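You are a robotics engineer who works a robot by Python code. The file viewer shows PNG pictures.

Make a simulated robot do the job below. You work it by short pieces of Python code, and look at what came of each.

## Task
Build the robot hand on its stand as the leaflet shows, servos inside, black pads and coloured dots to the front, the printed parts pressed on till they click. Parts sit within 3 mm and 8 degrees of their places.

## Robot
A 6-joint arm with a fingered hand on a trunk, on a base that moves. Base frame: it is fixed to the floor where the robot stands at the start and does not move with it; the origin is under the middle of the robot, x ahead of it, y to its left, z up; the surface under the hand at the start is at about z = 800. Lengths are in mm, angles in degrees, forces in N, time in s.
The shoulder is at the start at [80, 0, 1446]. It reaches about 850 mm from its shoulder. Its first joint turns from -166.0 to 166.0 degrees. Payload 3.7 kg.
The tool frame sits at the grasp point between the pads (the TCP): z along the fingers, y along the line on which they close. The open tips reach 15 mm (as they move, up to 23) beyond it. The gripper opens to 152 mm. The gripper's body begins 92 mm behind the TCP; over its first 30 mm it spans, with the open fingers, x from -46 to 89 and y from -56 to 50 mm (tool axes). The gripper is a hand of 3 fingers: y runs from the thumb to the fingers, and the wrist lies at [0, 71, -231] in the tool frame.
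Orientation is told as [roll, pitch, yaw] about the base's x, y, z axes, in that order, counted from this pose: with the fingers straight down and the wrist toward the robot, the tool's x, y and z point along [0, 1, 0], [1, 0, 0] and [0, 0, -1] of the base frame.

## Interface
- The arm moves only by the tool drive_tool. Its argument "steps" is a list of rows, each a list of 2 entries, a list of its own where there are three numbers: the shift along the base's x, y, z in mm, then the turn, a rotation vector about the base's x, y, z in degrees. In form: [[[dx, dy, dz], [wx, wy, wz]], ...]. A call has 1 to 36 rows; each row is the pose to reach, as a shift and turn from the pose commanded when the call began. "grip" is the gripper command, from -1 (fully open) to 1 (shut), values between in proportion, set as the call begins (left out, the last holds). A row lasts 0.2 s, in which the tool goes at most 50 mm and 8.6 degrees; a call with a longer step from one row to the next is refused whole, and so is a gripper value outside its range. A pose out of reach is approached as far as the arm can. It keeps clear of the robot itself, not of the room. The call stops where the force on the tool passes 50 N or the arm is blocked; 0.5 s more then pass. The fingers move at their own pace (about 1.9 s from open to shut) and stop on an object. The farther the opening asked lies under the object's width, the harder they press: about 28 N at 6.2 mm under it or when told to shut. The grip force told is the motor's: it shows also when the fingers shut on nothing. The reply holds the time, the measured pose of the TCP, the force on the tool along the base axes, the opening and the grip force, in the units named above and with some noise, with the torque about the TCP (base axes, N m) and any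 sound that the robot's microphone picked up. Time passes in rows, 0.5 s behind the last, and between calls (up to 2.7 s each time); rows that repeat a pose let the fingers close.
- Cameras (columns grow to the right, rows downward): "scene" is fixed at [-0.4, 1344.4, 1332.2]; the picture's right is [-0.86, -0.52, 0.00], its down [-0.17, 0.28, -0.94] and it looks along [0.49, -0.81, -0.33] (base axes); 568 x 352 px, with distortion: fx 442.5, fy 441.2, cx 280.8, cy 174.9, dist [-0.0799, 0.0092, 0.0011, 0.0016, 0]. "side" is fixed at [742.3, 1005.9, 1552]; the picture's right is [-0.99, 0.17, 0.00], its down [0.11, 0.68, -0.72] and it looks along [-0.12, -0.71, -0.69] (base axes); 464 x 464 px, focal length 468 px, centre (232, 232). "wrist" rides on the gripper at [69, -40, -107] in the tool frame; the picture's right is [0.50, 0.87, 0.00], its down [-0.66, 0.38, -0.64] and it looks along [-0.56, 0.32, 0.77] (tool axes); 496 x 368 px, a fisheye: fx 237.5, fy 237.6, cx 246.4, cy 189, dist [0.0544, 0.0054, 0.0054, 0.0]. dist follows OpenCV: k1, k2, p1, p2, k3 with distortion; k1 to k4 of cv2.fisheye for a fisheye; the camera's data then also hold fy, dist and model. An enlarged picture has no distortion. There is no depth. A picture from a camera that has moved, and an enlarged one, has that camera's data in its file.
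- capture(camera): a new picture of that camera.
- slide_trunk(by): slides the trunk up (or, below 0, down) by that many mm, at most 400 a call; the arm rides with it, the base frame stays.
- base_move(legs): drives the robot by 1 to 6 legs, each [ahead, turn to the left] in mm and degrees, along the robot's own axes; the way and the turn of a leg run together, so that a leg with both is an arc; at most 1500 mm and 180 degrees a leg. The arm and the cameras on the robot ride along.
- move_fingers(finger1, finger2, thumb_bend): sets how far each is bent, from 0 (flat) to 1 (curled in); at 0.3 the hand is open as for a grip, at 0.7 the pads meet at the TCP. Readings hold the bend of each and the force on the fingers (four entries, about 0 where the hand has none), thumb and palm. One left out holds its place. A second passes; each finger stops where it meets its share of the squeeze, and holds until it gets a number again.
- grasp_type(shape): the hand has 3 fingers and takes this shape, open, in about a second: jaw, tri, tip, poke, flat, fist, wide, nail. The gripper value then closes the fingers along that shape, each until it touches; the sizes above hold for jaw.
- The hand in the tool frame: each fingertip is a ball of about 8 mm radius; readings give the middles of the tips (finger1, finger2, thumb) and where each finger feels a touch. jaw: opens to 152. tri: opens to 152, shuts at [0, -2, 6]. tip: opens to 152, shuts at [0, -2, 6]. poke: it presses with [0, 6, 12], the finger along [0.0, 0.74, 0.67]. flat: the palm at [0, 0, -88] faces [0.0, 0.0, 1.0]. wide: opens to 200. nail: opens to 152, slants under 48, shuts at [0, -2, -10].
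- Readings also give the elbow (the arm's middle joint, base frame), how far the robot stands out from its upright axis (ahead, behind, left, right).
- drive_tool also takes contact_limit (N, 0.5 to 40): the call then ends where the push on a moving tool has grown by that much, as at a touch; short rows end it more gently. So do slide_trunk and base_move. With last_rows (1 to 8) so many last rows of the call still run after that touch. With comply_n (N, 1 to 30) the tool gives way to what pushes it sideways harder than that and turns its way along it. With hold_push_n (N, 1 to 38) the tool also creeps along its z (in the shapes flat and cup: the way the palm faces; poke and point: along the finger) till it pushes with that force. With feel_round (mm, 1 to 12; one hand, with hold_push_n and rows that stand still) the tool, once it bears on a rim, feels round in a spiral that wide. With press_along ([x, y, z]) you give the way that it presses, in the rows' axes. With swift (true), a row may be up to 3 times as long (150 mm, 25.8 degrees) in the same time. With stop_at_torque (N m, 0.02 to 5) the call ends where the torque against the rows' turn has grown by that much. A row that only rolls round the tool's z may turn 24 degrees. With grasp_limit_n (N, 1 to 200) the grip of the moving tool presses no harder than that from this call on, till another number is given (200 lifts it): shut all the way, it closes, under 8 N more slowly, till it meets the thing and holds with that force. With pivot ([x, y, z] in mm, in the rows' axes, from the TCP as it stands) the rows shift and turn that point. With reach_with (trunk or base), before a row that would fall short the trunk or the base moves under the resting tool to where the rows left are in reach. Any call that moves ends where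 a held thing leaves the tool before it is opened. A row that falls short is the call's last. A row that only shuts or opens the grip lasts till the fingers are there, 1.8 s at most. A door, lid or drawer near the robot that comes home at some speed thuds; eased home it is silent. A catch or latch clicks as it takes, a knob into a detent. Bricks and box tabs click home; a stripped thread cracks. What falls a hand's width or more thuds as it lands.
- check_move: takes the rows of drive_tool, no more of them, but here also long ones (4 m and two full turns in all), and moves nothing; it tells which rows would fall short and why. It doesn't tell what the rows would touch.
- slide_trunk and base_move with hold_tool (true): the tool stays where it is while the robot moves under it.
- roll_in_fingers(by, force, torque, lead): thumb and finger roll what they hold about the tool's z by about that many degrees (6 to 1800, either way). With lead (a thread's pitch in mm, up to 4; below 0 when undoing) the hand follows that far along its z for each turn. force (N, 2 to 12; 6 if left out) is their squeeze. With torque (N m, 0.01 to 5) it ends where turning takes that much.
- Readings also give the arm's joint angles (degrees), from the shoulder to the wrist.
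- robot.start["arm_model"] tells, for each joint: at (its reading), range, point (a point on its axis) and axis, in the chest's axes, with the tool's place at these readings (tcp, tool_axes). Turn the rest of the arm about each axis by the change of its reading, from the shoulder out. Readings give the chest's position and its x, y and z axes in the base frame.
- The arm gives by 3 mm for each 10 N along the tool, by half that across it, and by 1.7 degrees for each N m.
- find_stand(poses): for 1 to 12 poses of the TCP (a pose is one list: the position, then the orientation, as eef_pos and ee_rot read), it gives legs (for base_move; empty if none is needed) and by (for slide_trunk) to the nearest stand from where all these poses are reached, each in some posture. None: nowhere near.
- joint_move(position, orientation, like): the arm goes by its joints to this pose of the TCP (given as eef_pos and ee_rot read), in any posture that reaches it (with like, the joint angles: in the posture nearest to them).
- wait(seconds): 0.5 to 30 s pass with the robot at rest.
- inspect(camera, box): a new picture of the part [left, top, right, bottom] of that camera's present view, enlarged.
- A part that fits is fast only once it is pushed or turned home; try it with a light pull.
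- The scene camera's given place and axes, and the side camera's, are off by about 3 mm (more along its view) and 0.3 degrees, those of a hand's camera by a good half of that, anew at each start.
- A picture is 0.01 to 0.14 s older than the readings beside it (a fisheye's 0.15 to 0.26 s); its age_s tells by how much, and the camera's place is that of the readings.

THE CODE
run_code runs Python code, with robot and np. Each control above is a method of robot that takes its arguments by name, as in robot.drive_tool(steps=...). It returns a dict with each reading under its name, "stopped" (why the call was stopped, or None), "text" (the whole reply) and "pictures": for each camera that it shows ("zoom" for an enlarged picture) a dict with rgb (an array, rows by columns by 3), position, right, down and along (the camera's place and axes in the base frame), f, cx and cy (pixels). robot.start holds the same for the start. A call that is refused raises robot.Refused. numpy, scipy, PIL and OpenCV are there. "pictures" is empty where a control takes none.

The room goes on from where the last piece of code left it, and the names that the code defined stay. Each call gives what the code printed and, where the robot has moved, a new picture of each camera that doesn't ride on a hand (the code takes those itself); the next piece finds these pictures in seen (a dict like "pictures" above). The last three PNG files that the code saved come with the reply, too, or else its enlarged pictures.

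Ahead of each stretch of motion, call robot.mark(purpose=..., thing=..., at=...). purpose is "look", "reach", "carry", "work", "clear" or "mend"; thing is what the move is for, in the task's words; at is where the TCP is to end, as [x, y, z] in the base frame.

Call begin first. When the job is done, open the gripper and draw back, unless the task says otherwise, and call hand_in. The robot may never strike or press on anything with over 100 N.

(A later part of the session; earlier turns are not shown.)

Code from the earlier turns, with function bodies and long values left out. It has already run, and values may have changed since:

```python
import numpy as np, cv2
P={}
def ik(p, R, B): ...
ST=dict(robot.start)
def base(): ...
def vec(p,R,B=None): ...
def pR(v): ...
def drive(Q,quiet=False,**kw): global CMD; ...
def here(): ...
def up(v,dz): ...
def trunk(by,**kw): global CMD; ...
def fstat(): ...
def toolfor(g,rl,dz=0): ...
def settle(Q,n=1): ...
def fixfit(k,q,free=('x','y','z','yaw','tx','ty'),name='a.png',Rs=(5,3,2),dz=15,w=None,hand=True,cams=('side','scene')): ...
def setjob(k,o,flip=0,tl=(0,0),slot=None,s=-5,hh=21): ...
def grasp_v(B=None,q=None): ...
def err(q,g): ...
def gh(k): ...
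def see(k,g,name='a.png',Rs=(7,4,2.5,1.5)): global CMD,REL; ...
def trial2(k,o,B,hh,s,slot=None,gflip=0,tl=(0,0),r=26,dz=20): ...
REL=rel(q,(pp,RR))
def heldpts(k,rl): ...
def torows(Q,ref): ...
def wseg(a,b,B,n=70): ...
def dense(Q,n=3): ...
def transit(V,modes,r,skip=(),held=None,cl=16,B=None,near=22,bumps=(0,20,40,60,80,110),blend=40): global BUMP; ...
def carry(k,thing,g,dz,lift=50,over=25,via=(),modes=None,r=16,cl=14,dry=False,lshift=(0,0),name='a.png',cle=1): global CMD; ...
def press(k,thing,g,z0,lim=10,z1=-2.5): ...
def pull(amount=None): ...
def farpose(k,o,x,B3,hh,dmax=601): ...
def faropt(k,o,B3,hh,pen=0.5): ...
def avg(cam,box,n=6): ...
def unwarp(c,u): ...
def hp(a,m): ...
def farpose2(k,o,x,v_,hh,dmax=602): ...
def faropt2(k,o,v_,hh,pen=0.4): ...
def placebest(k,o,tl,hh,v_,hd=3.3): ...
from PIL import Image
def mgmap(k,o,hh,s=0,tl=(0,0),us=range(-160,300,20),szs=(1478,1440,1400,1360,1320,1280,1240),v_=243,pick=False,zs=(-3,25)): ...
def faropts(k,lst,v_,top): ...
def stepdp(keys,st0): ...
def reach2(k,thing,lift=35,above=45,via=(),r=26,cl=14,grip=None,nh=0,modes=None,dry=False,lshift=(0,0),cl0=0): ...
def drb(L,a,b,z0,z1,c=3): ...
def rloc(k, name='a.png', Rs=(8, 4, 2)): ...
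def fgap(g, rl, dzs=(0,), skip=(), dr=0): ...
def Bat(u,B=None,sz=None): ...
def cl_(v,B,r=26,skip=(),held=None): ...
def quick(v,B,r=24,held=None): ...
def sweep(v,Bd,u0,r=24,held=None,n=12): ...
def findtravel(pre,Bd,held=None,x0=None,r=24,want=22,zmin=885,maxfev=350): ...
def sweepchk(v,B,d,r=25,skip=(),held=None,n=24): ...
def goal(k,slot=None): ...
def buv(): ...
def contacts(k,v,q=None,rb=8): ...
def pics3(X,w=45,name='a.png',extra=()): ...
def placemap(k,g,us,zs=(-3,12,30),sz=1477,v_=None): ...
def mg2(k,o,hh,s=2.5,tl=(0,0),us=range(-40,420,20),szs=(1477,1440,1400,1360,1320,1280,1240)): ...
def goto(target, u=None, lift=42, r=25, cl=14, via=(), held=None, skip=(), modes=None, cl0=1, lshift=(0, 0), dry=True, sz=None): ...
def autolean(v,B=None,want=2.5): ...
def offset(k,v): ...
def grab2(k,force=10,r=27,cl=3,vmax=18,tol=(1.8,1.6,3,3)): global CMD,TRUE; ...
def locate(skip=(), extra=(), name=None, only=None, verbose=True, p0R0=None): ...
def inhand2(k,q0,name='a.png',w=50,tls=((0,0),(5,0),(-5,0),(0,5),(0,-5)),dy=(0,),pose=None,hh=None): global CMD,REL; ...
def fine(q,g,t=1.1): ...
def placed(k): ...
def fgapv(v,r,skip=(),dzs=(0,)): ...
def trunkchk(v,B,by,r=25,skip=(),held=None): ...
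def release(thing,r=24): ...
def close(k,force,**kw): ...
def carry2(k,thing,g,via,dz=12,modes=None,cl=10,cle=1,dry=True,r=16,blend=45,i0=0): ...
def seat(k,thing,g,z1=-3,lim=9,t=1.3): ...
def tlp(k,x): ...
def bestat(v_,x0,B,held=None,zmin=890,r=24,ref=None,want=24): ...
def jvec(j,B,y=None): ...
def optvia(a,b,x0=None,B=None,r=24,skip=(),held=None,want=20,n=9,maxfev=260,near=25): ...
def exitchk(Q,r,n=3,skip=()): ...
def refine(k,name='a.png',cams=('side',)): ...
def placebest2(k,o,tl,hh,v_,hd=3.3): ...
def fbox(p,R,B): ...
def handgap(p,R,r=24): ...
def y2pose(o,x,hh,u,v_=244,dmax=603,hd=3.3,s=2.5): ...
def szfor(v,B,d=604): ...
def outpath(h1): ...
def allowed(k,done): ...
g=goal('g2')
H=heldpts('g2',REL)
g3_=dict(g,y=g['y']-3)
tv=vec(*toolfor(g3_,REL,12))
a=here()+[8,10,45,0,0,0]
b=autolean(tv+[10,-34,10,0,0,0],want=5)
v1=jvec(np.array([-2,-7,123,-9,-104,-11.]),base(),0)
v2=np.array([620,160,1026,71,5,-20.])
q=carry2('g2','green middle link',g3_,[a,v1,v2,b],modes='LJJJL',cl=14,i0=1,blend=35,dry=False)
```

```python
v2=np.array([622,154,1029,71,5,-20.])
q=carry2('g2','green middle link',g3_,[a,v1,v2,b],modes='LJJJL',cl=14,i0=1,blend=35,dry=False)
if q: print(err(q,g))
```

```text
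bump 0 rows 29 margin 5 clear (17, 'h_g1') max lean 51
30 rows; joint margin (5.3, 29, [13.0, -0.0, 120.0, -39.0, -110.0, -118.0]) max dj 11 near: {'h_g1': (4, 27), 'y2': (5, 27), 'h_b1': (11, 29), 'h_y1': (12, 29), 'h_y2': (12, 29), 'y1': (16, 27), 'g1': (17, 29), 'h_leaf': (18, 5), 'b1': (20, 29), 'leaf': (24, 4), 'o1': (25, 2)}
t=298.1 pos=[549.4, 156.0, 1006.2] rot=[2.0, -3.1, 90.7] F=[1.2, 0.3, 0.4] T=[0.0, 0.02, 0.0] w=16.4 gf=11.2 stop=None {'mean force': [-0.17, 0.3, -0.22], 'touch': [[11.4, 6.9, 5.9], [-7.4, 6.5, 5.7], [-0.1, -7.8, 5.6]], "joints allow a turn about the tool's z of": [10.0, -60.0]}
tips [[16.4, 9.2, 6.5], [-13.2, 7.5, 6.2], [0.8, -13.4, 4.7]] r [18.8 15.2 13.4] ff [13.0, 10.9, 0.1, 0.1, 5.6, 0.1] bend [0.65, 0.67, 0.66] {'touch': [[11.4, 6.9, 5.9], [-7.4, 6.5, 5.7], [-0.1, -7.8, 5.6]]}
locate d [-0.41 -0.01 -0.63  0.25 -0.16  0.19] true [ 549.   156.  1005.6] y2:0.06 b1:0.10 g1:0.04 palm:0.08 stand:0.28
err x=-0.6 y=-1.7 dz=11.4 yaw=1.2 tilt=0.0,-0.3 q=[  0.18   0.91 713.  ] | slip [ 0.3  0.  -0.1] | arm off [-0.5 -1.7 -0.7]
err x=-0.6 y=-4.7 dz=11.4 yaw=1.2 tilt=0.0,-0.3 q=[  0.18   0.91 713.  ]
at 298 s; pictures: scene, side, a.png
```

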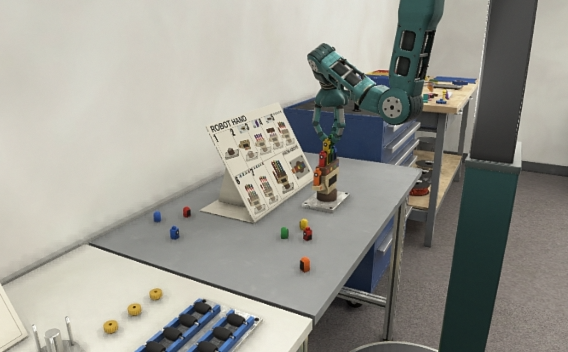

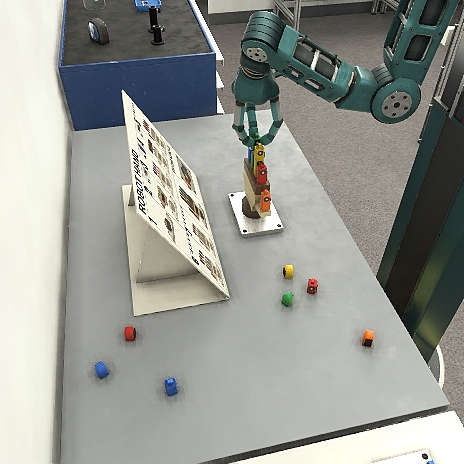

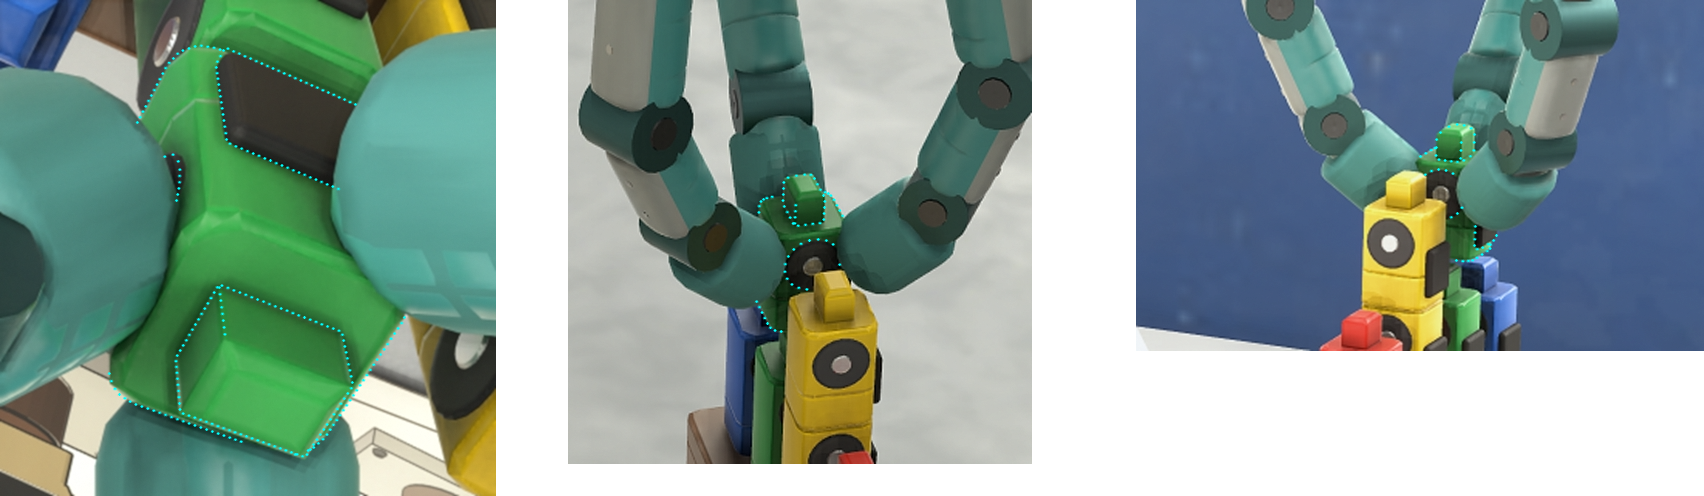

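```python
print(fgap(g,REL,(0,5,11))); q=seat('g2','green middle link',g)
```

```text
{'g1': 9.0, 'y1': 9.4, 'b1': 9.2, 'y2': 1.9}
locate d [-0.56  0.59 -1.18  0.19 -0.13  0.22] true [ 550.3  161.2 1005.1] y2:0.04 b1:0.06 g1:0.05 y1:0.01 palm:0.09 stand:0.26
err x=0.7 y=0.7 dz=11.1 yaw=0.2 tilt=0.5,-0.2 q=[  0.17   0.92 701.  ] | slip [ 0.  -0.  -0.1] | arm off [0.7 0.5 0.4]
press: [549.2, 161.2, 992.9] F [0.2, -0.2, 7.4] heard snap stop  seat tcp [549.7 160.7 994. ]
tips [[16.4, 9.2, 6.5], [-13.2, 7.5, 6.2], [0.8, -13.4, 4.7]] r [18.8 15.2 13.4] ff [14.6, 12.3, 0.0, 0.0, 5.4, 0.1] bend [0.65, 0.67, 0.66] {'touch': [[11.0, 6.9, 5.6], [-7.2, 6.4, 6.4], [0.3, -7.5, 5.3]]}
locate d [ 0.44 -0.51  0.84  0.18  0.02  0.21] true [549.6 160.7 993.7] y2:0.09 b1:0.07 g1:0.06 palm:0.07 stand:0.25
err x=-0.1 y=-0.6 dz=0.4 yaw=-0.7 tilt=-1.1,0.0 q=[  0.16   0.9  643.  ] | slip [ 0.1 -0.5 -0.7] | arm off [-0.1 -0.   2.7]
pull: cmd +5.3 moved 2.4 F [0.4, 0.7, -4.8] mean [0.13, 0.09, -3.84] heard None
at 303 s; pictures: scene, side, a.png
```

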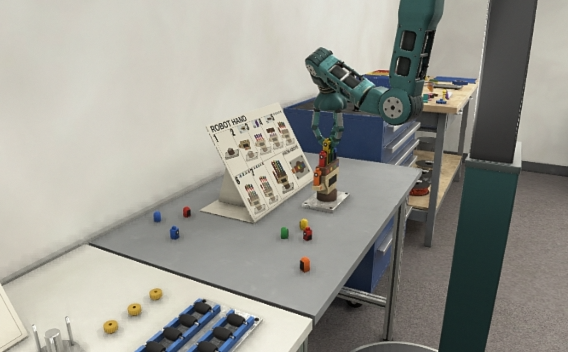

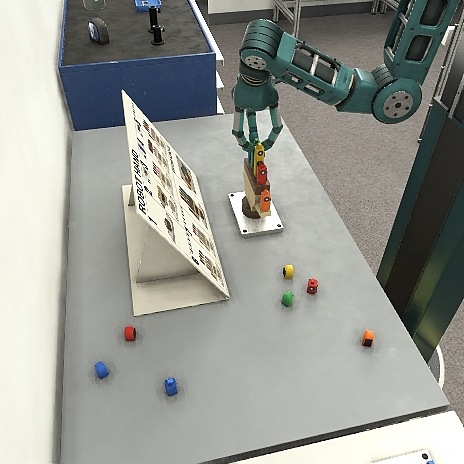

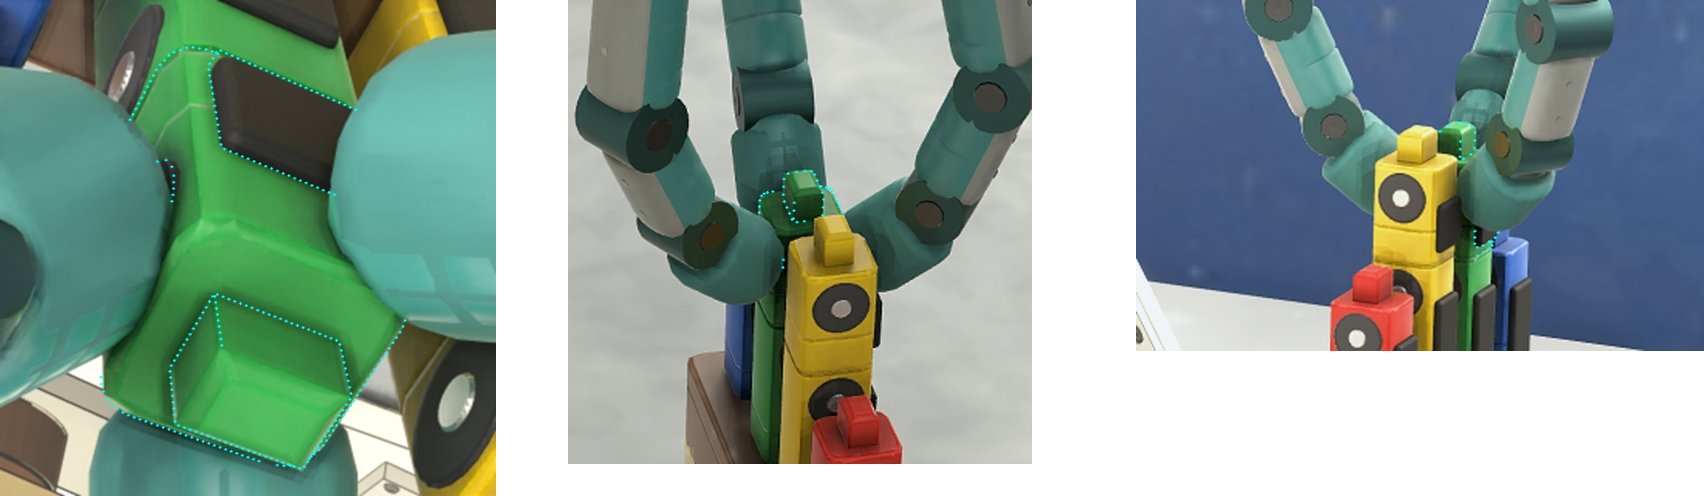

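```python
placed('g2'); B=base()
setjob('b2',-90,0,(0,0),None,s=3,hh=19.5)
for sz in (1310,1300,1290,1280): print(sz,trial2('b2',-90,(*B[:3],sz),19.5,3).split('|')[0], {a:round(b) for a,b in quick(grasp_v((*B[:3],sz)),(*B[:3],sz))[1].items()})
by=1292-B[3]; gv=grasp_v((*B[:3],1292)); pre=up(gv,46-by); print(gv,pre,quick(pre,B)); trunkchk(pre,B,by,26)
a=autolean(up(here(),38)); print(a)
v1=optvia(a,pre,r=26,near=15)
Q,d,ok=goto(pre,None,lift=38,r=26,via=[v1],modes='LJJ'); print(Q.round()[::2]); exitchk(Q,26,5)
Image.new('RGB',(8,8)).save('e.png')
```

```text
1310 b2 o=-90 pick yaw -172 mg 8 near 72 b3  {'leaf': 116, 'wall': 113, 'table': 219, 'col': 194}
1300 b2 o=-90 pick yaw -172 mg 12 near 72 b3  {'leaf': 116, 'wall': 113, 'table': 219, 'col': 192}
1290 b2 o=-90 pick yaw -172 mg 16 near 72 b3  {'leaf': 116, 'wall': 113, 'table': 219, 'col': 192}
1280 b2 o=-90 pick yaw -172 mg 20 near 72 b3  {'leaf': 116, 'wall': 113, 'table': 216, 'col': 191}
[783.45 603.8  825.61 187.86   0.    -0.  ] [ 783.45  603.8  1059.61  187.86    0.      0.  ] (np.float64(24.684529800944915), {'leaf': np.float64(109.55691131390326), 'wall': np.float64(113.06729497660376), 'table': np.float64(417.6791716404746), 'col': np.float64(190.6277785803897)})
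trunk way {'b2': 26}
[ 569.78  157.5  1037.96   89.48    2.32   -2.85]
via [ -27.   32.   94.  -30.  -84. -140.] (np.float64(12.958835941050415), np.float64(552.7561185886597), 6.0, (20, 'leaf'))
bump 110 rows 16 margin 4 clear (12, 'y2') max lean 11
15 rows; joint margin (4.9, 0, [9.0, 5.0, 123.0, -40.0, -110.0, -120.0]) max dj 12 near: {'leaf': (20, 7), 'y2': (21, 0), 'g2': (27, 0)}
ok False drive 0 end [ 783.  604. 1060.  188.    0.    0.]
[[ 560.  159. 1020.   89.    3.   -1.]
 [ 624.  190. 1045.  103.    2.   -4.]
 [ 682.  244. 1057.  119.    2.   -5.]
 [ 729.  312. 1074.  135.    2.   -7.]
 [ 761.  388. 1095.  149.    2.   -9.]
 [ 779.  469. 1115.  162.    3.  -10.]
 [ 793.  547. 1089.  177.    2.   -5.]
 [ 786.  597. 1063.  186.    0.   -1.]]
exit gaps {'y1': 15.2, 'g1': 19.2, 'b1': 12.5, 'y2': 2.2, 'g2': 4.8}
at 303 s; pictures: scene, side, e.png
```

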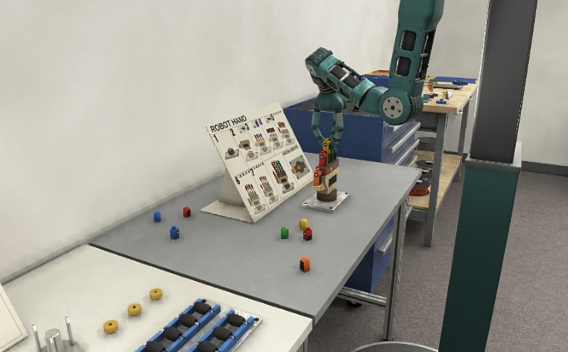

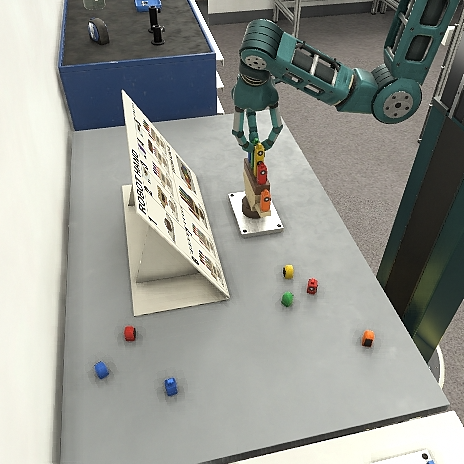

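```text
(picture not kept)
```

```python
a2=autolean(here()+[0,-4,50,6,0,0],want=4); print(a2)
Q,d,ok=goto(pre,None,lift=24,lshift=(0,-2),r=26,via=[a2,v1],modes='LLJJ',cl=13); print(Q.round()[::2]); exitchk(Q,26,6)
Image.new('RGB',(8,8)).save('e.png')
```

```text
[ 569.7   153.1  1050.69   95.48    2.22   -2.83]
bump 0 rows 16 margin 4 clear (23, 'leaf') max lean 11
15 rows; joint margin (5.0, 0, [12.0, 3.0, 126.0, -38.0, -110.0, -125.0]) max dj 13 near: {'leaf': (23, 7), 'y2': (28, 0)}
ok True drive 0 end [ 783.  604. 1060.  188.    0.    0.]
[[ 557.  158. 1022.   90.    3.    0.]
 [ 613.  177. 1054.  105.    2.   -3.]
 [ 678.  233. 1065.  121.    1.   -5.]
 [ 728.  303. 1080.  136.    1.   -7.]
 [ 761.  382. 1097.  149.    2.   -9.]
 [ 778.  465. 1116.  162.    3.  -11.]
 [ 793.  546. 1089.  177.    2.   -5.]
 [ 786.  597. 1063.  186.    0.   -1.]]
exit gaps {'y1': 15.2, 'g1': 19.2, 'b1': 12.5, 'y2': 3.7, 'g2': 5.4}
at 303 s; pictures: scene, side, e.png
```

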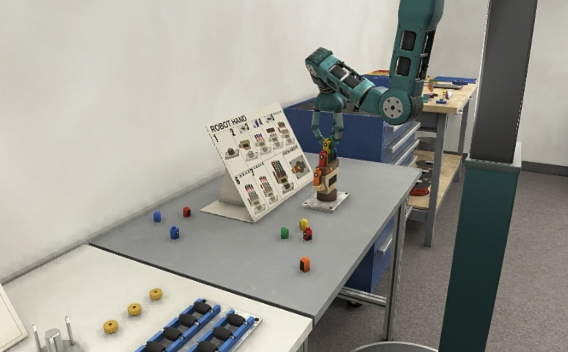

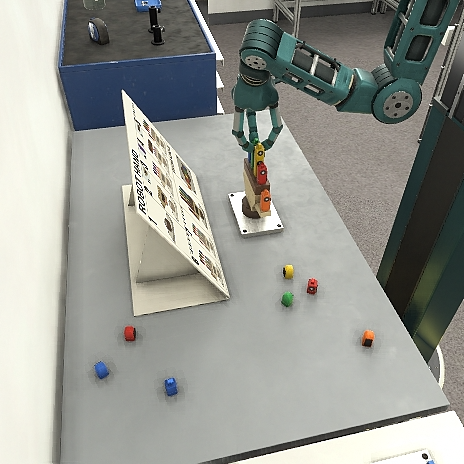

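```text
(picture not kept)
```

```python
Q=np.vstack([here()+[0,-1,14,0,0,0],Q]); exitchk(Q,26,6)
if release('green middle link',26):
    robot.mark(purpose='reach',thing='blue middle link',at=gv[:3].round().tolist())
    r=drive(Q)
    if not r['stopped']:
        q=fixfit('g2',P['g2'],name='b.png',w=50,dz=15); print(err(q,goal('g2')))
        r=trunk(round(by)); print(buv())
        q=grab2('b2',11,r=26,cl=3)
```

```text
exit gaps {'y1': 15.2, 'g1': 19.2, 'b1': 12.5, 'y2': 4.7, 'g2': 5.8}
tips [[23.6, 12.8, 6.5], [-21.7, 13.1, 5.6], [-0.2, -24.5, 5.7]] r [26.8 25.3 24.5] ff [0.0, 0.1, 0.1, 0.1, 0.0, 0.0] bend [0.6, 0.61, 0.61] {}
t=308.0 pos=[783.2, 604.5, 1054.6] rot=[0.3, 0.2, -172.0] F=[0.4, 0.2, 0.8] T=[0.02, 0.0, -0.01] w=35.1 gf=0.0 stop=None {"joints allow a turn about the tool's z of": [30.0, -20.0]}
err x=-0.1 y=-0.5 dz=0.5 yaw=-0.4 tilt=0.1,0.0 q=[  0.07   0.93 220.  ]
t=310.8 pos=[784.3, 604.4, 868.3] rot=[0.2, 0.2, -172.1] F=[-0.8, -0.6, -0.1] T=[-0.01, -0.03, -0.01] w=35.1 gf=0.0 stop=None {}
u 218.3 v 245.9 hd 3.1 sz 1291.0
locate d [ 0.82  2.27 -0.6  -0.04  0.1  -0.11] true [785.1 606.7 867.7] b2:0.04
7 rows; joint margin (15.5, 6, [-35.0, 49.0, 40.0, -23.0, -55.0, -143.0]) max dj 3 near: {}
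locate d [ 0.69  2.33 -1.58 -0.    0.14 -0.07] true [783.  602.1 825.7] b2:0.03
off (along single, across, z, yaw) [-0.7 -1.6  0.1 -0. ]
tips [[14.4, 8.5, 6.0], [-14.5, 8.9, 6.7], [-0.1, -11.9, 5.6]] r [16.7 17.  11.9] ff [11.4, 11.3, 0.0, 0.0, 7.5, 0.1] bend [0.66, 0.65, 0.67] {'touch': [[9.0, 7.9, 7.7], [-10.2, 8.0, 7.1], [0.0, -6.8, 5.0]]}
in hand: err x=0.8 y=-0.2 dz=0.4 yaw=-0.6 tilt=2.3,-3.4 q=[  0.16   0.95 710.  ] scores [84. 84. 83. 83. 83.]
rel [-1.4  1.5 25.2]
at 315 s; pictures: scene, side, b.png, a.png
```

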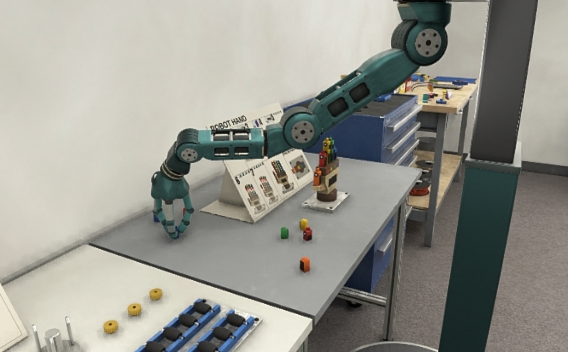

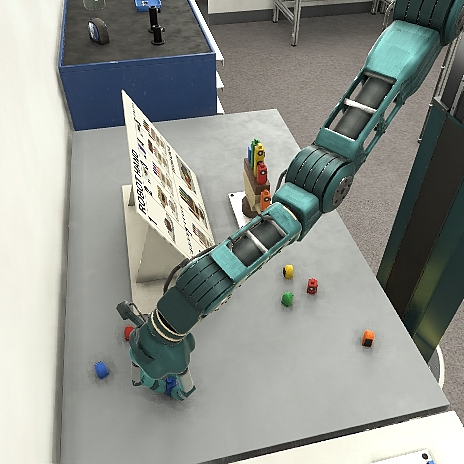

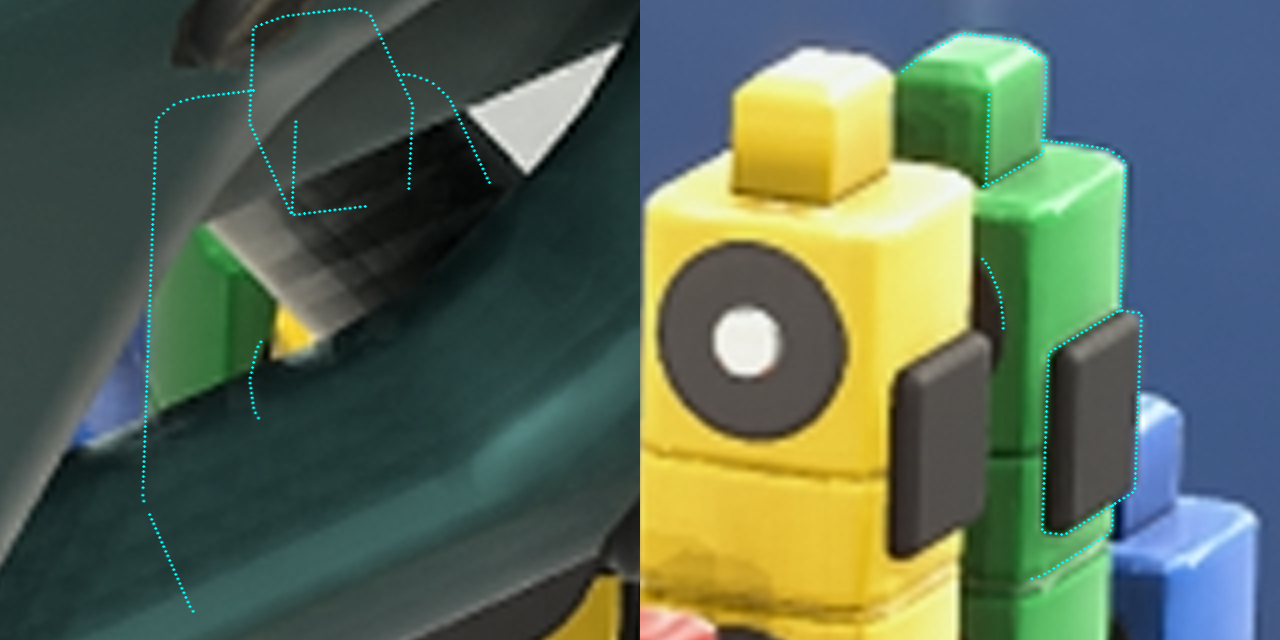

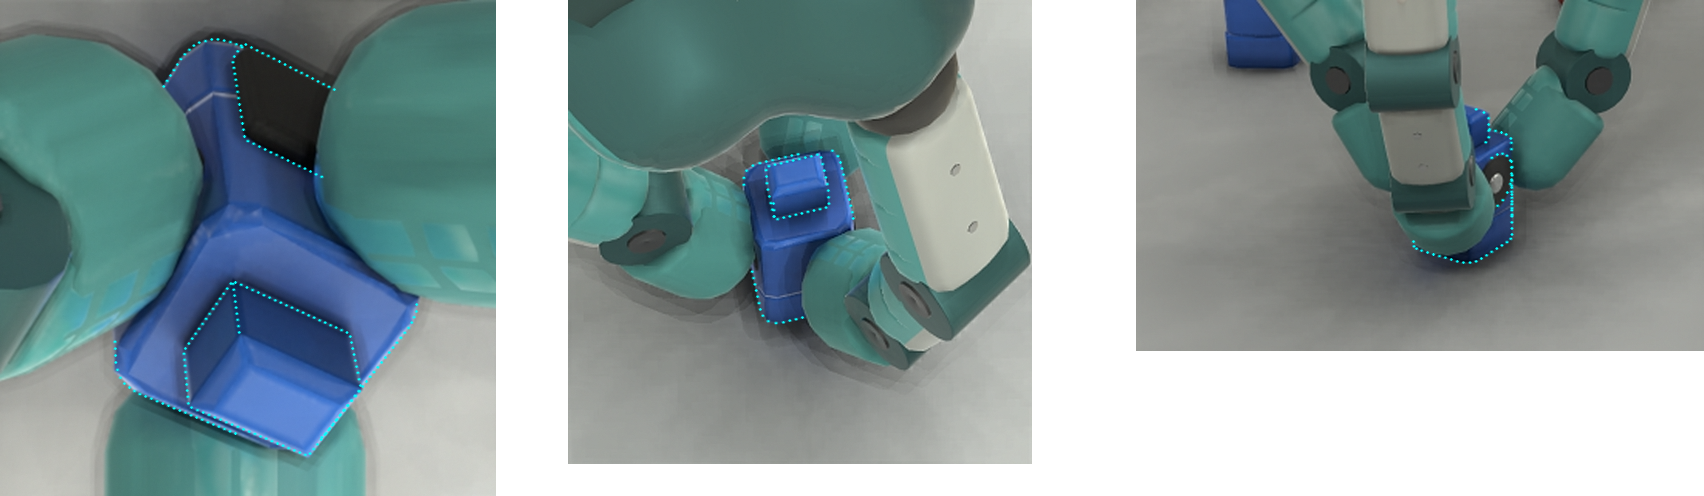

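```python
g=goal('b2'); H=heldpts('b2',REL); TRUE=None; print(fgap(g,REL,(0,5,11,20)))
upl=ST['trunk travel left (down, up)'][1]-0.5
robot.mark(purpose='carry',thing='blue middle link',at=toolfor(g,REL)[0].round().tolist())
r=trunk(upl); fstat(); q=see('b2',g); print(fgap(g,REL,(0,5,11,20)))
g3_=dict(g,y=g['y']-3); tv=vec(*toolfor(g3_,REL,12)); print(tv,[round(ik(*pR(up(tv,z-12)),base())['mg']) for z in (-3,0,12,25,40)])
b=autolean(tv+[14,-28,10,0,0,0],want=5)
carry2('b2','blue middle link',g3_,[[680,540,1015,172,0,0],[640,150,1022,108,2,0],b],modes='WWWL',cl=14,blend=45)
```

```text
{'g1': 10.2, 'b1': 7.7, 'g2': 4.1}
t=317.4 pos=[781.4, 601.0, 1012.1] rot=[0.2, 0.1, -172.1] F=[-0.5, 0.2, 0.2] T=[0.0, 0.01, -0.03] w=13.5 gf=10.6 stop=None {'touch': [[9.4, 7.6, 7.8], [-10.1, 9.2, 7.5], [0.6, -7.6, 6.4]]}
tips [[14.4, 8.5, 6.0], [-14.7, 9.0, 6.8], [-0.1, -11.9, 5.6]] r [16.7 17.2 11.9] ff [11.5, 12.3, 0.1, 0.0, 7.4, 0.1] bend [0.66, 0.65, 0.67] {'touch': [[9.4, 7.6, 7.8], [-10.1, 9.2, 7.5], [0.6, -7.6, 6.4]]}
nothing visible
err x=231.9 y=468.0 dz=23.8 yaw=94.8 tilt=3.4,-3.2 q=[  0.34   0.81 730.  ] | slip [ 1.  -0.5 -1.8] | arm off 
{'g1': 9.1, 'b1': 5.9, 'g2': 3.8}
[550.22 130.06 998.61  93.12   3.35   3.33] [12, 12, 10, 7, 5]
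bump 0 rows 16 margin 10 clear (18, 'g2') max lean 5
18 rows; joint margin (9.7, 15, [18.0, 1.0, 118.0, -37.0, -105.0, -124.0]) max dj 17 near: {'h_b1': (4, 15), 'g2': (7, 17), 'h_g1': (12, 17), 'h_g2': (12, 17), 'b1': (14, 17), 'g1': (15, 17), 'y2': (28, 15)}
ok True not driven
[[ 762.  591. 1011.  185.   -0.   -0.]
 [ 692.  539. 1015.  173.    0.   -0.]
 [ 678.  455. 1017.  159.    0.    0.]
 [ 671.  368. 1018.  145.    1.    0.]
 [ 661.  281. 1020.  131.    1.    0.]
 [ 648.  195. 1021.  116.    2.    0.]
 [ 602.  125. 1015.  100.    3.    2.]
 [ 554.  123. 1001.   93.    3.    3.]
 [ 550.  130.  999.   93.    3.    3.]]
at 317 s; pictures: scene, side, a.png
```

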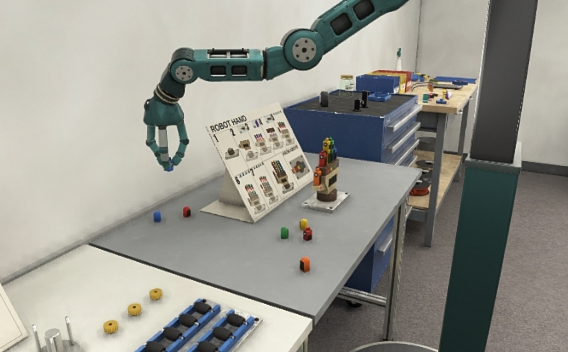

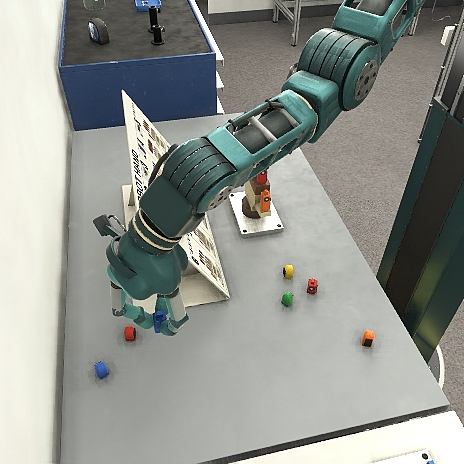

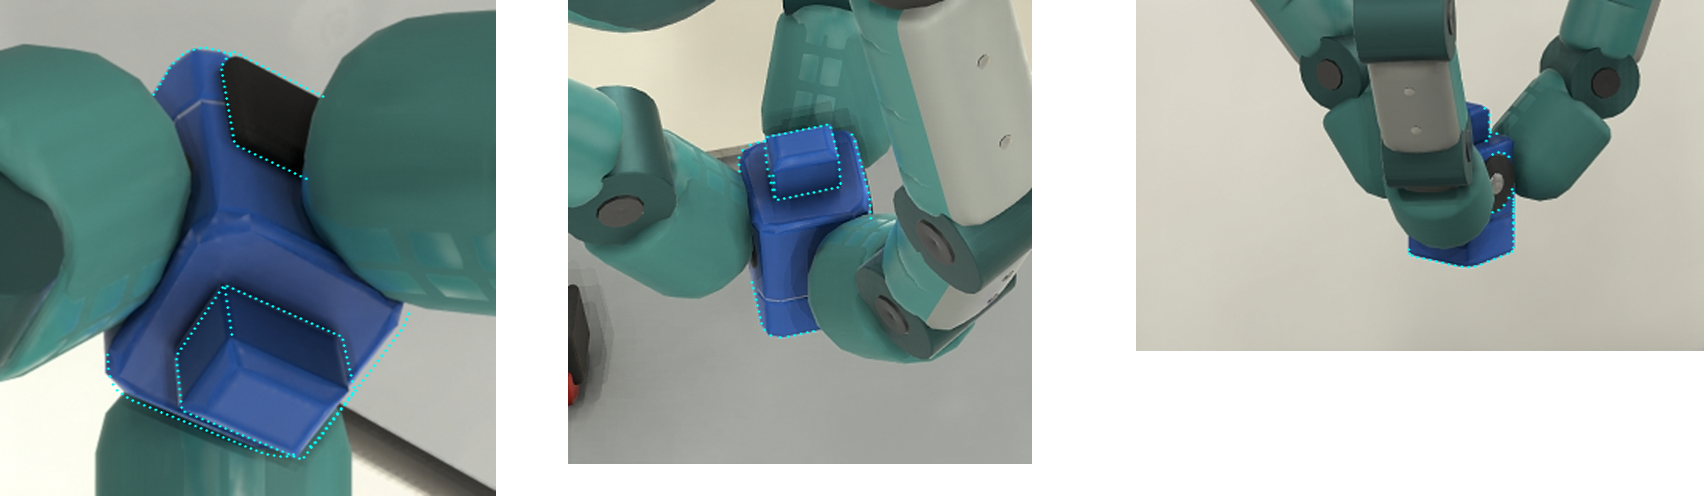

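```python
q=carry2('b2','blue middle link',g3_,[[680,540,1015,172,0,0],[640,150,1022,108,2,0],b],modes='WWWL',cl=14,blend=45,dz=14,dry=False)
if q: print(err(q,g))
```

```text
bump 0 rows 16 margin 9 clear (18, 'g2') max lean 5
18 rows; joint margin (9.4, 17, [18.0, 1.0, 118.0, -37.0, -106.0, -124.0]) max dj 17 near: {'h_b1': (6, 15), 'g2': (7, 17), 'h_g1': (12, 15), 'h_g2': (12, 17), 'g1': (16, 15), 'b1': (16, 17), 'y2': (28, 15)}
t=321.5 pos=[549.8, 127.6, 1003.3] rot=[3.0, -3.6, 92.8] F=[0.2, 0.4, 0.6] T=[0.0, 0.02, -0.01] w=13.9 gf=10.9 stop=None {'mean force': [-0.15, 0.53, -0.04], 'touch': [[9.5, 8.0, 7.5], [-9.9, 7.4, 6.8], [0.7, -7.1, 6.6]], "joints allow a turn about the tool's z of": [10.0, -50.0]}
tips [[14.4, 8.5, 6.0], [-14.7, 9.0, 6.8], [0.0, -13.1, 5.0]] r [16.7 17.2 13.1] ff [11.3, 12.2, 0.1, 0.0, 5.7, 0.0] bend [0.66, 0.65, 0.67] {'touch': [[9.5, 8.0, 7.5], [-9.9, 7.4, 6.8], [0.7, -7.1, 6.6]]}
locate d [-0.18 -0.08 -0.62  0.04 -0.06  0.32] true [ 549.6  127.5 1002.7] g2:0.06 y2:0.05 b1:0.04 palm:0.06 stand:0.33
err x=0.3 y=-2.8 dz=14.6 yaw=-1.0 tilt=-0.1,-0.5 q=[  0.17   0.92 722.  ] | slip [-0.8 -0.5  1.4] | arm off [-0.6 -2.5  2.1]
err x=0.3 y=-5.8 dz=14.6 yaw=-1.0 tilt=-0.1,-0.5 q=[  0.17   0.92 722.  ]
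at 322 s; pictures: scene, side, a.png
```

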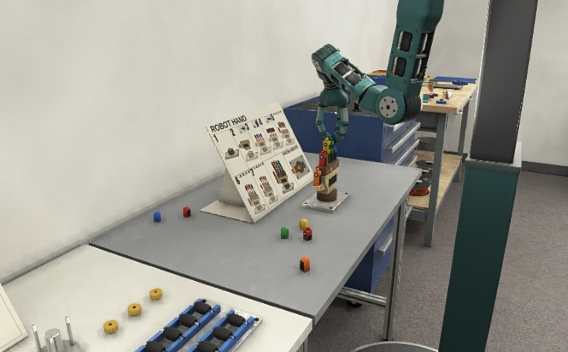

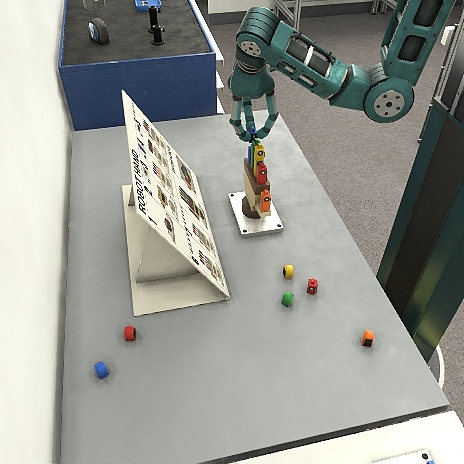

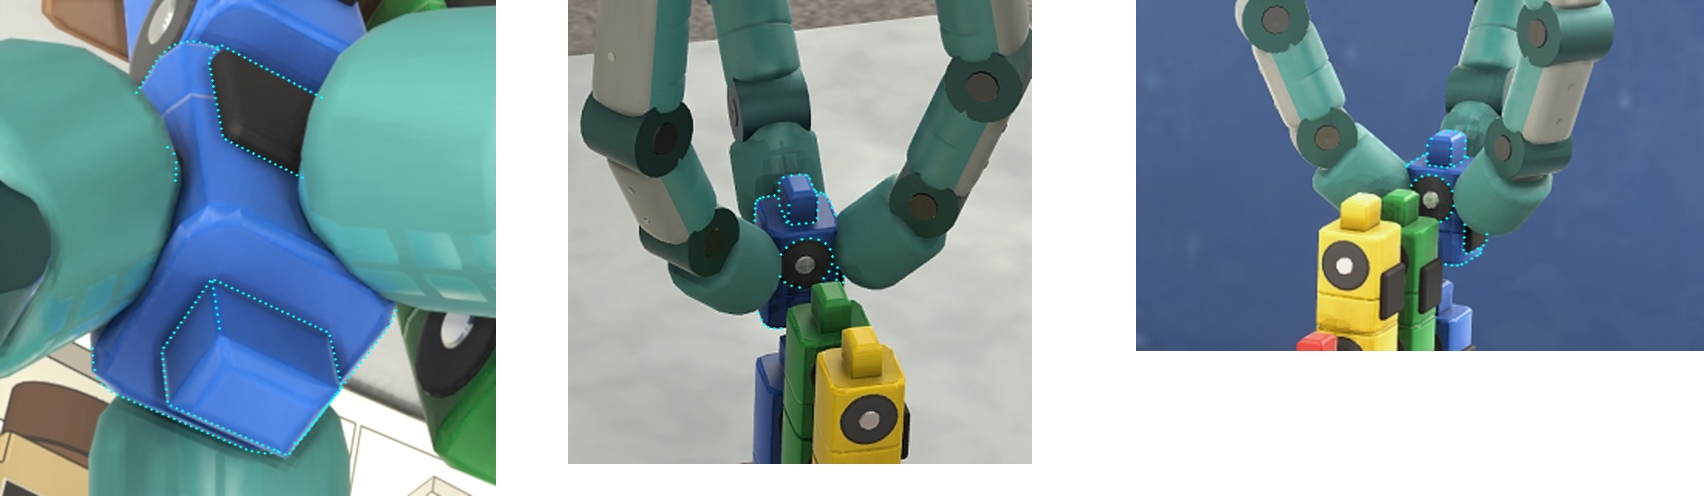

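```python
print(fgap(g,REL,(0,5,11))); q=seat('b2','blue middle link',g)
```

```text
{'g1': 9.3, 'b1': 7.9, 'g2': 3.6}
locate d [-0.11 -1.19  0.28  0.21 -0.13  0.07] true [549.7 133.  998.1] g2:0.05 y2:0.09 b1:0.03 palm:0.07 stand:0.28
err x=0.0 y=-0.2 dz=10.1 yaw=-0.2 tilt=0.4,0.3 q=[  0.15   0.95 685.  ] | slip [-0.   0.  -0.1] | arm off [ 0.1 -0.3 -0.5]
press: [549.9, 133.3, 988.9] F [-1.3, -1.7, 6.7] heard snap stop  seat tcp [549.5 133.4 988. ]
tips [[14.4, 8.5, 6.0], [-15.0, 9.0, 6.0], [0.0, -13.1, 5.0]] r [16.7 17.5 13.1] ff [14.9, 12.8, 0.0, 0.0, 6.4, 0.1] bend [0.66, 0.65, 0.67] {'touch': [[8.4, 7.6, 7.9], [-9.7, 7.2, 5.7], [-0.3, -7.6, 4.7]]}
locate d [-0.38  0.05 -0.93  0.21 -0.14  0.24] true [549.5 133.3 988. ] g2:0.07 y2:0.09 b1:0.02 palm:0.06 stand:0.27
err x=-0.0 y=-0.0 dz=0.3 yaw=-0.4 tilt=-0.0,-0.2 q=[  0.15   0.94 573.  ] | slip [ 0.   0.1 -0.3] | arm off [-0.  -0.1  3. ]
pull: cmd +5.0 moved 1.5 F [-2.0, -1.4, -4.0] mean [-2.35, -1.23, -4.06] heard None
at 326 s; pictures: scene, side, a.png
```

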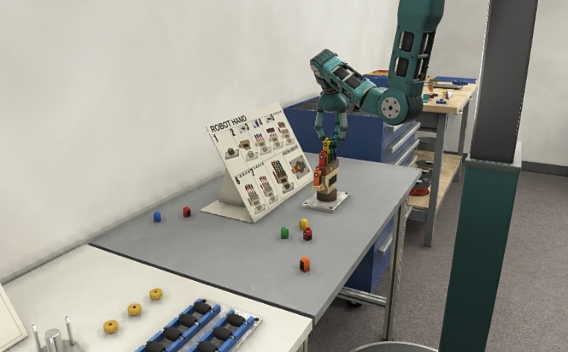

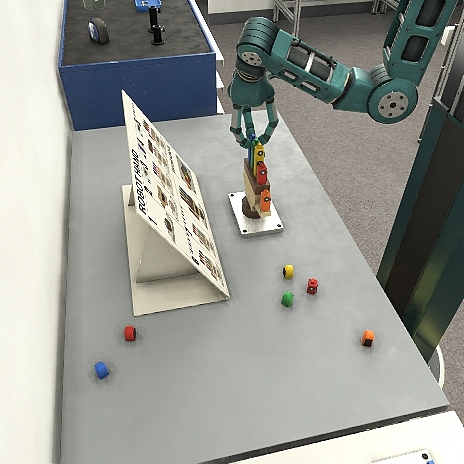

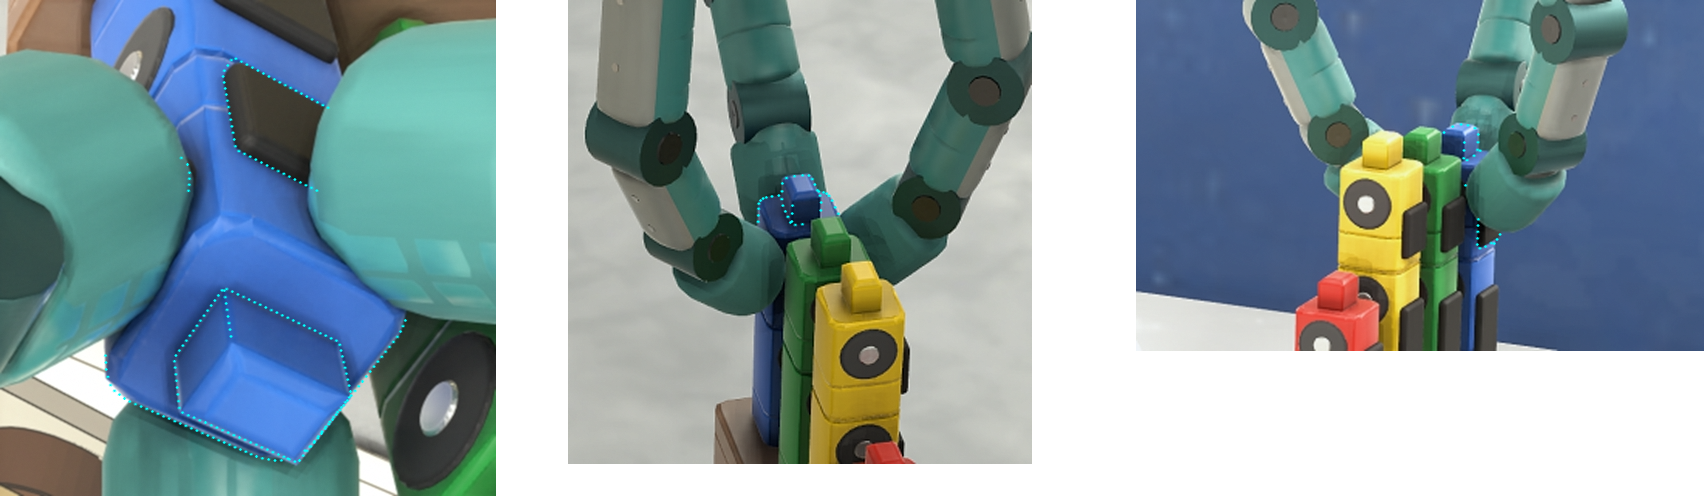

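```python
placed('b2'); B=base()
setjob('r2',-30,0,(0,0),None,s=2.5,hh=19.5); gv=grasp_v(); print(gv,[(r,fgapv(gv,r,('r2',))) for r in (17,22,24,26)]); print(trial2('r2',-30,B,19.5,2.5))
pre=up(gv,48); a2=autolean(here()+[0,-3,58,10,0,0],want=4); print(a2)
v1=optvia(a2,pre,r=24,near=15)
Q,d,ok=goto(pre,None,lift=30,lshift=(0,-2),r=24,via=[a2,v1],modes='LLJJ',cl=13); print(Q.round()[::2]); Q=np.vstack([here()+[0,-1,14,0,0,0],Q]); exitchk(Q,24,6)
Image.new('RGB',(8,8)).save('e.png')
```

```text
[480.51 432.29 825.61 124.77   0.    -0.  ] [(17, {'y3': 9.9, 'g3': 19.8}), (22, {'y3': 7.5, 'g3': 19.7}), (24, {'y3': 6.4, 'g3': 19.8}), (26, {'y3': 5.4, 'g3': 20.0})]
r2 o=-30 pick yaw 125 mg 11 near 6 y3 | place yaw 153 mg 12 col 41
[ 549.52  130.35 1050.98  104.15    3.15    3.48]
via [ -28.   -6.  129.  -35. -104. -128.] (np.float64(9.179864021379279), np.float64(403.6528080849452), 6.0, (20, 'y2'))
bump 0 rows 13 margin 6 clear (20, 'y2') max lean 5
12 rows; joint margin (5.6, 0, [18.0, 3.0, 127.0, -35.0, -109.0, -136.0]) max dj 13 near: {'y2': (20, 2), 'g2': (28, 2), 'r2': (28, 11)}
ok True drive 0 end [481. 432. 874. 125.   0.   0.]
[[ 550.  132. 1016.   95.    3.    3.]
 [ 559.  164. 1045.  110.    3.    3.]
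 [ 564.  248. 1031.  125.    2.    3.]
 [ 543.  329. 1016.  140.    2.    3.]
 [ 520.  391.  965.  138.    3.    4.]
 [ 493.  426.  900.  128.    2.    2.]
 [ 481.  432.  874.  125.    0.    0.]]
exit gaps {'g1': 14.7, 'b1': 16.7, 'g2': 6.3, 'b2': 5.4, 'y2': 20.3}
at 326 s; pictures: scene, side, e.png
```

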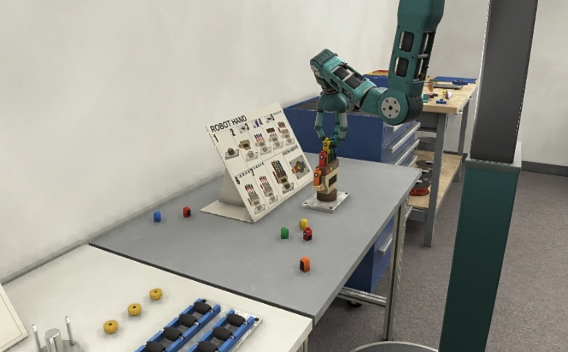

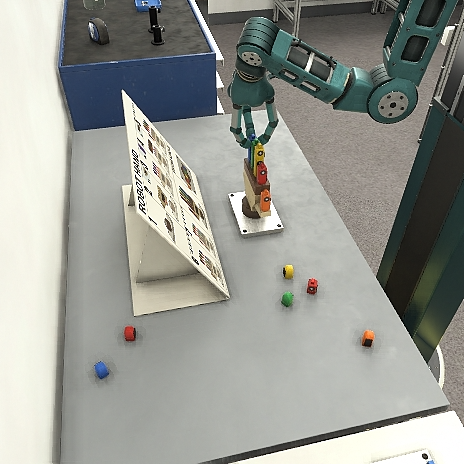

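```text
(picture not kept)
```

```python
if release('blue middle link',24):
    robot.mark(purpose='reach',thing='red middle link',at=gv[:3].round().tolist())
    r=drive(settle(Q,2))
    if not r['stopped']:
        q=fixfit('b2',P['b2'],name='b.png',w=50,dz=15); print(err(q,goal('b2')))
        q=grab2('r2',11,r=25,cl=3)
```

```text
tips [[21.1, 11.8, 6.0], [-22.8, 12.1, 6.1], [-0.1, -24.1, 5.8]] r [24.2 25.8 24.1] ff [0.0, 0.0, 0.0, 0.0, 0.0, 0.0] bend [0.61, 0.61, 0.62] {}
t=331.7 pos=[482.1, 432.8, 870.6] rot=[0.1, 0.2, 125.2] F=[0.5, -0.3, 0.1] T=[-0.02, 0.0, -0.02] w=32.1 gf=0.0 stop=None {'mean force': [-0.08, -0.17, -0.32], "joints allow a turn about the tool's z of": [20.0, -90.0]}
err x=-0.2 y=-0.5 dz=0.4 yaw=-0.8 tilt=-0.5,0.0 q=[  0.09   0.92 207.  ]
locate d [-0.93  1.46  0.53 -0.05  0.11 -0.15] true [481.2 434.3 871.1] y3:0.07 r2:0.10 o3:0.05
7 rows; joint margin (12.7, 0, [-53.0, -3.0, 92.0, -38.0, -102.0, -73.0]) max dj 3 near: {'y3': (6, 4), 'g3': (21, 6)}
locate d [-0.05  1.74 -0.94  0.02  0.3  -0.07] true [480.7 432.4 825.7] y3:0.05 r2:0.07 g3:0.04
off (along single, across, z, yaw) [ 0.2 -0.1  0.  -0.2]
tips [[15.1, 9.1, 6.2], [-8.6, 5.0, 5.0], [0.2, -17.6, 6.4]] r [17.6  9.9 17.6] ff [7.0, 5.4, 0.0, 0.0, 7.0, 0.0] bend [0.65, 0.69, 0.64] {'touch': [[11.6, 3.6, 8.9], [-4.0, 1.6, 5.9], [3.0, -12.8, 6.3]]}
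in hand: err x=1.2 y=-1.2 dz=1.2 yaw=0.5 tilt=1.5,-5.5 q=[  0.21   0.93 780.  ] scores [58. 57. 57. 56. 56.]
rel [ 2.1 -2.9 24.4]
at 335 s; pictures: scene, side, b.png, a.png
```

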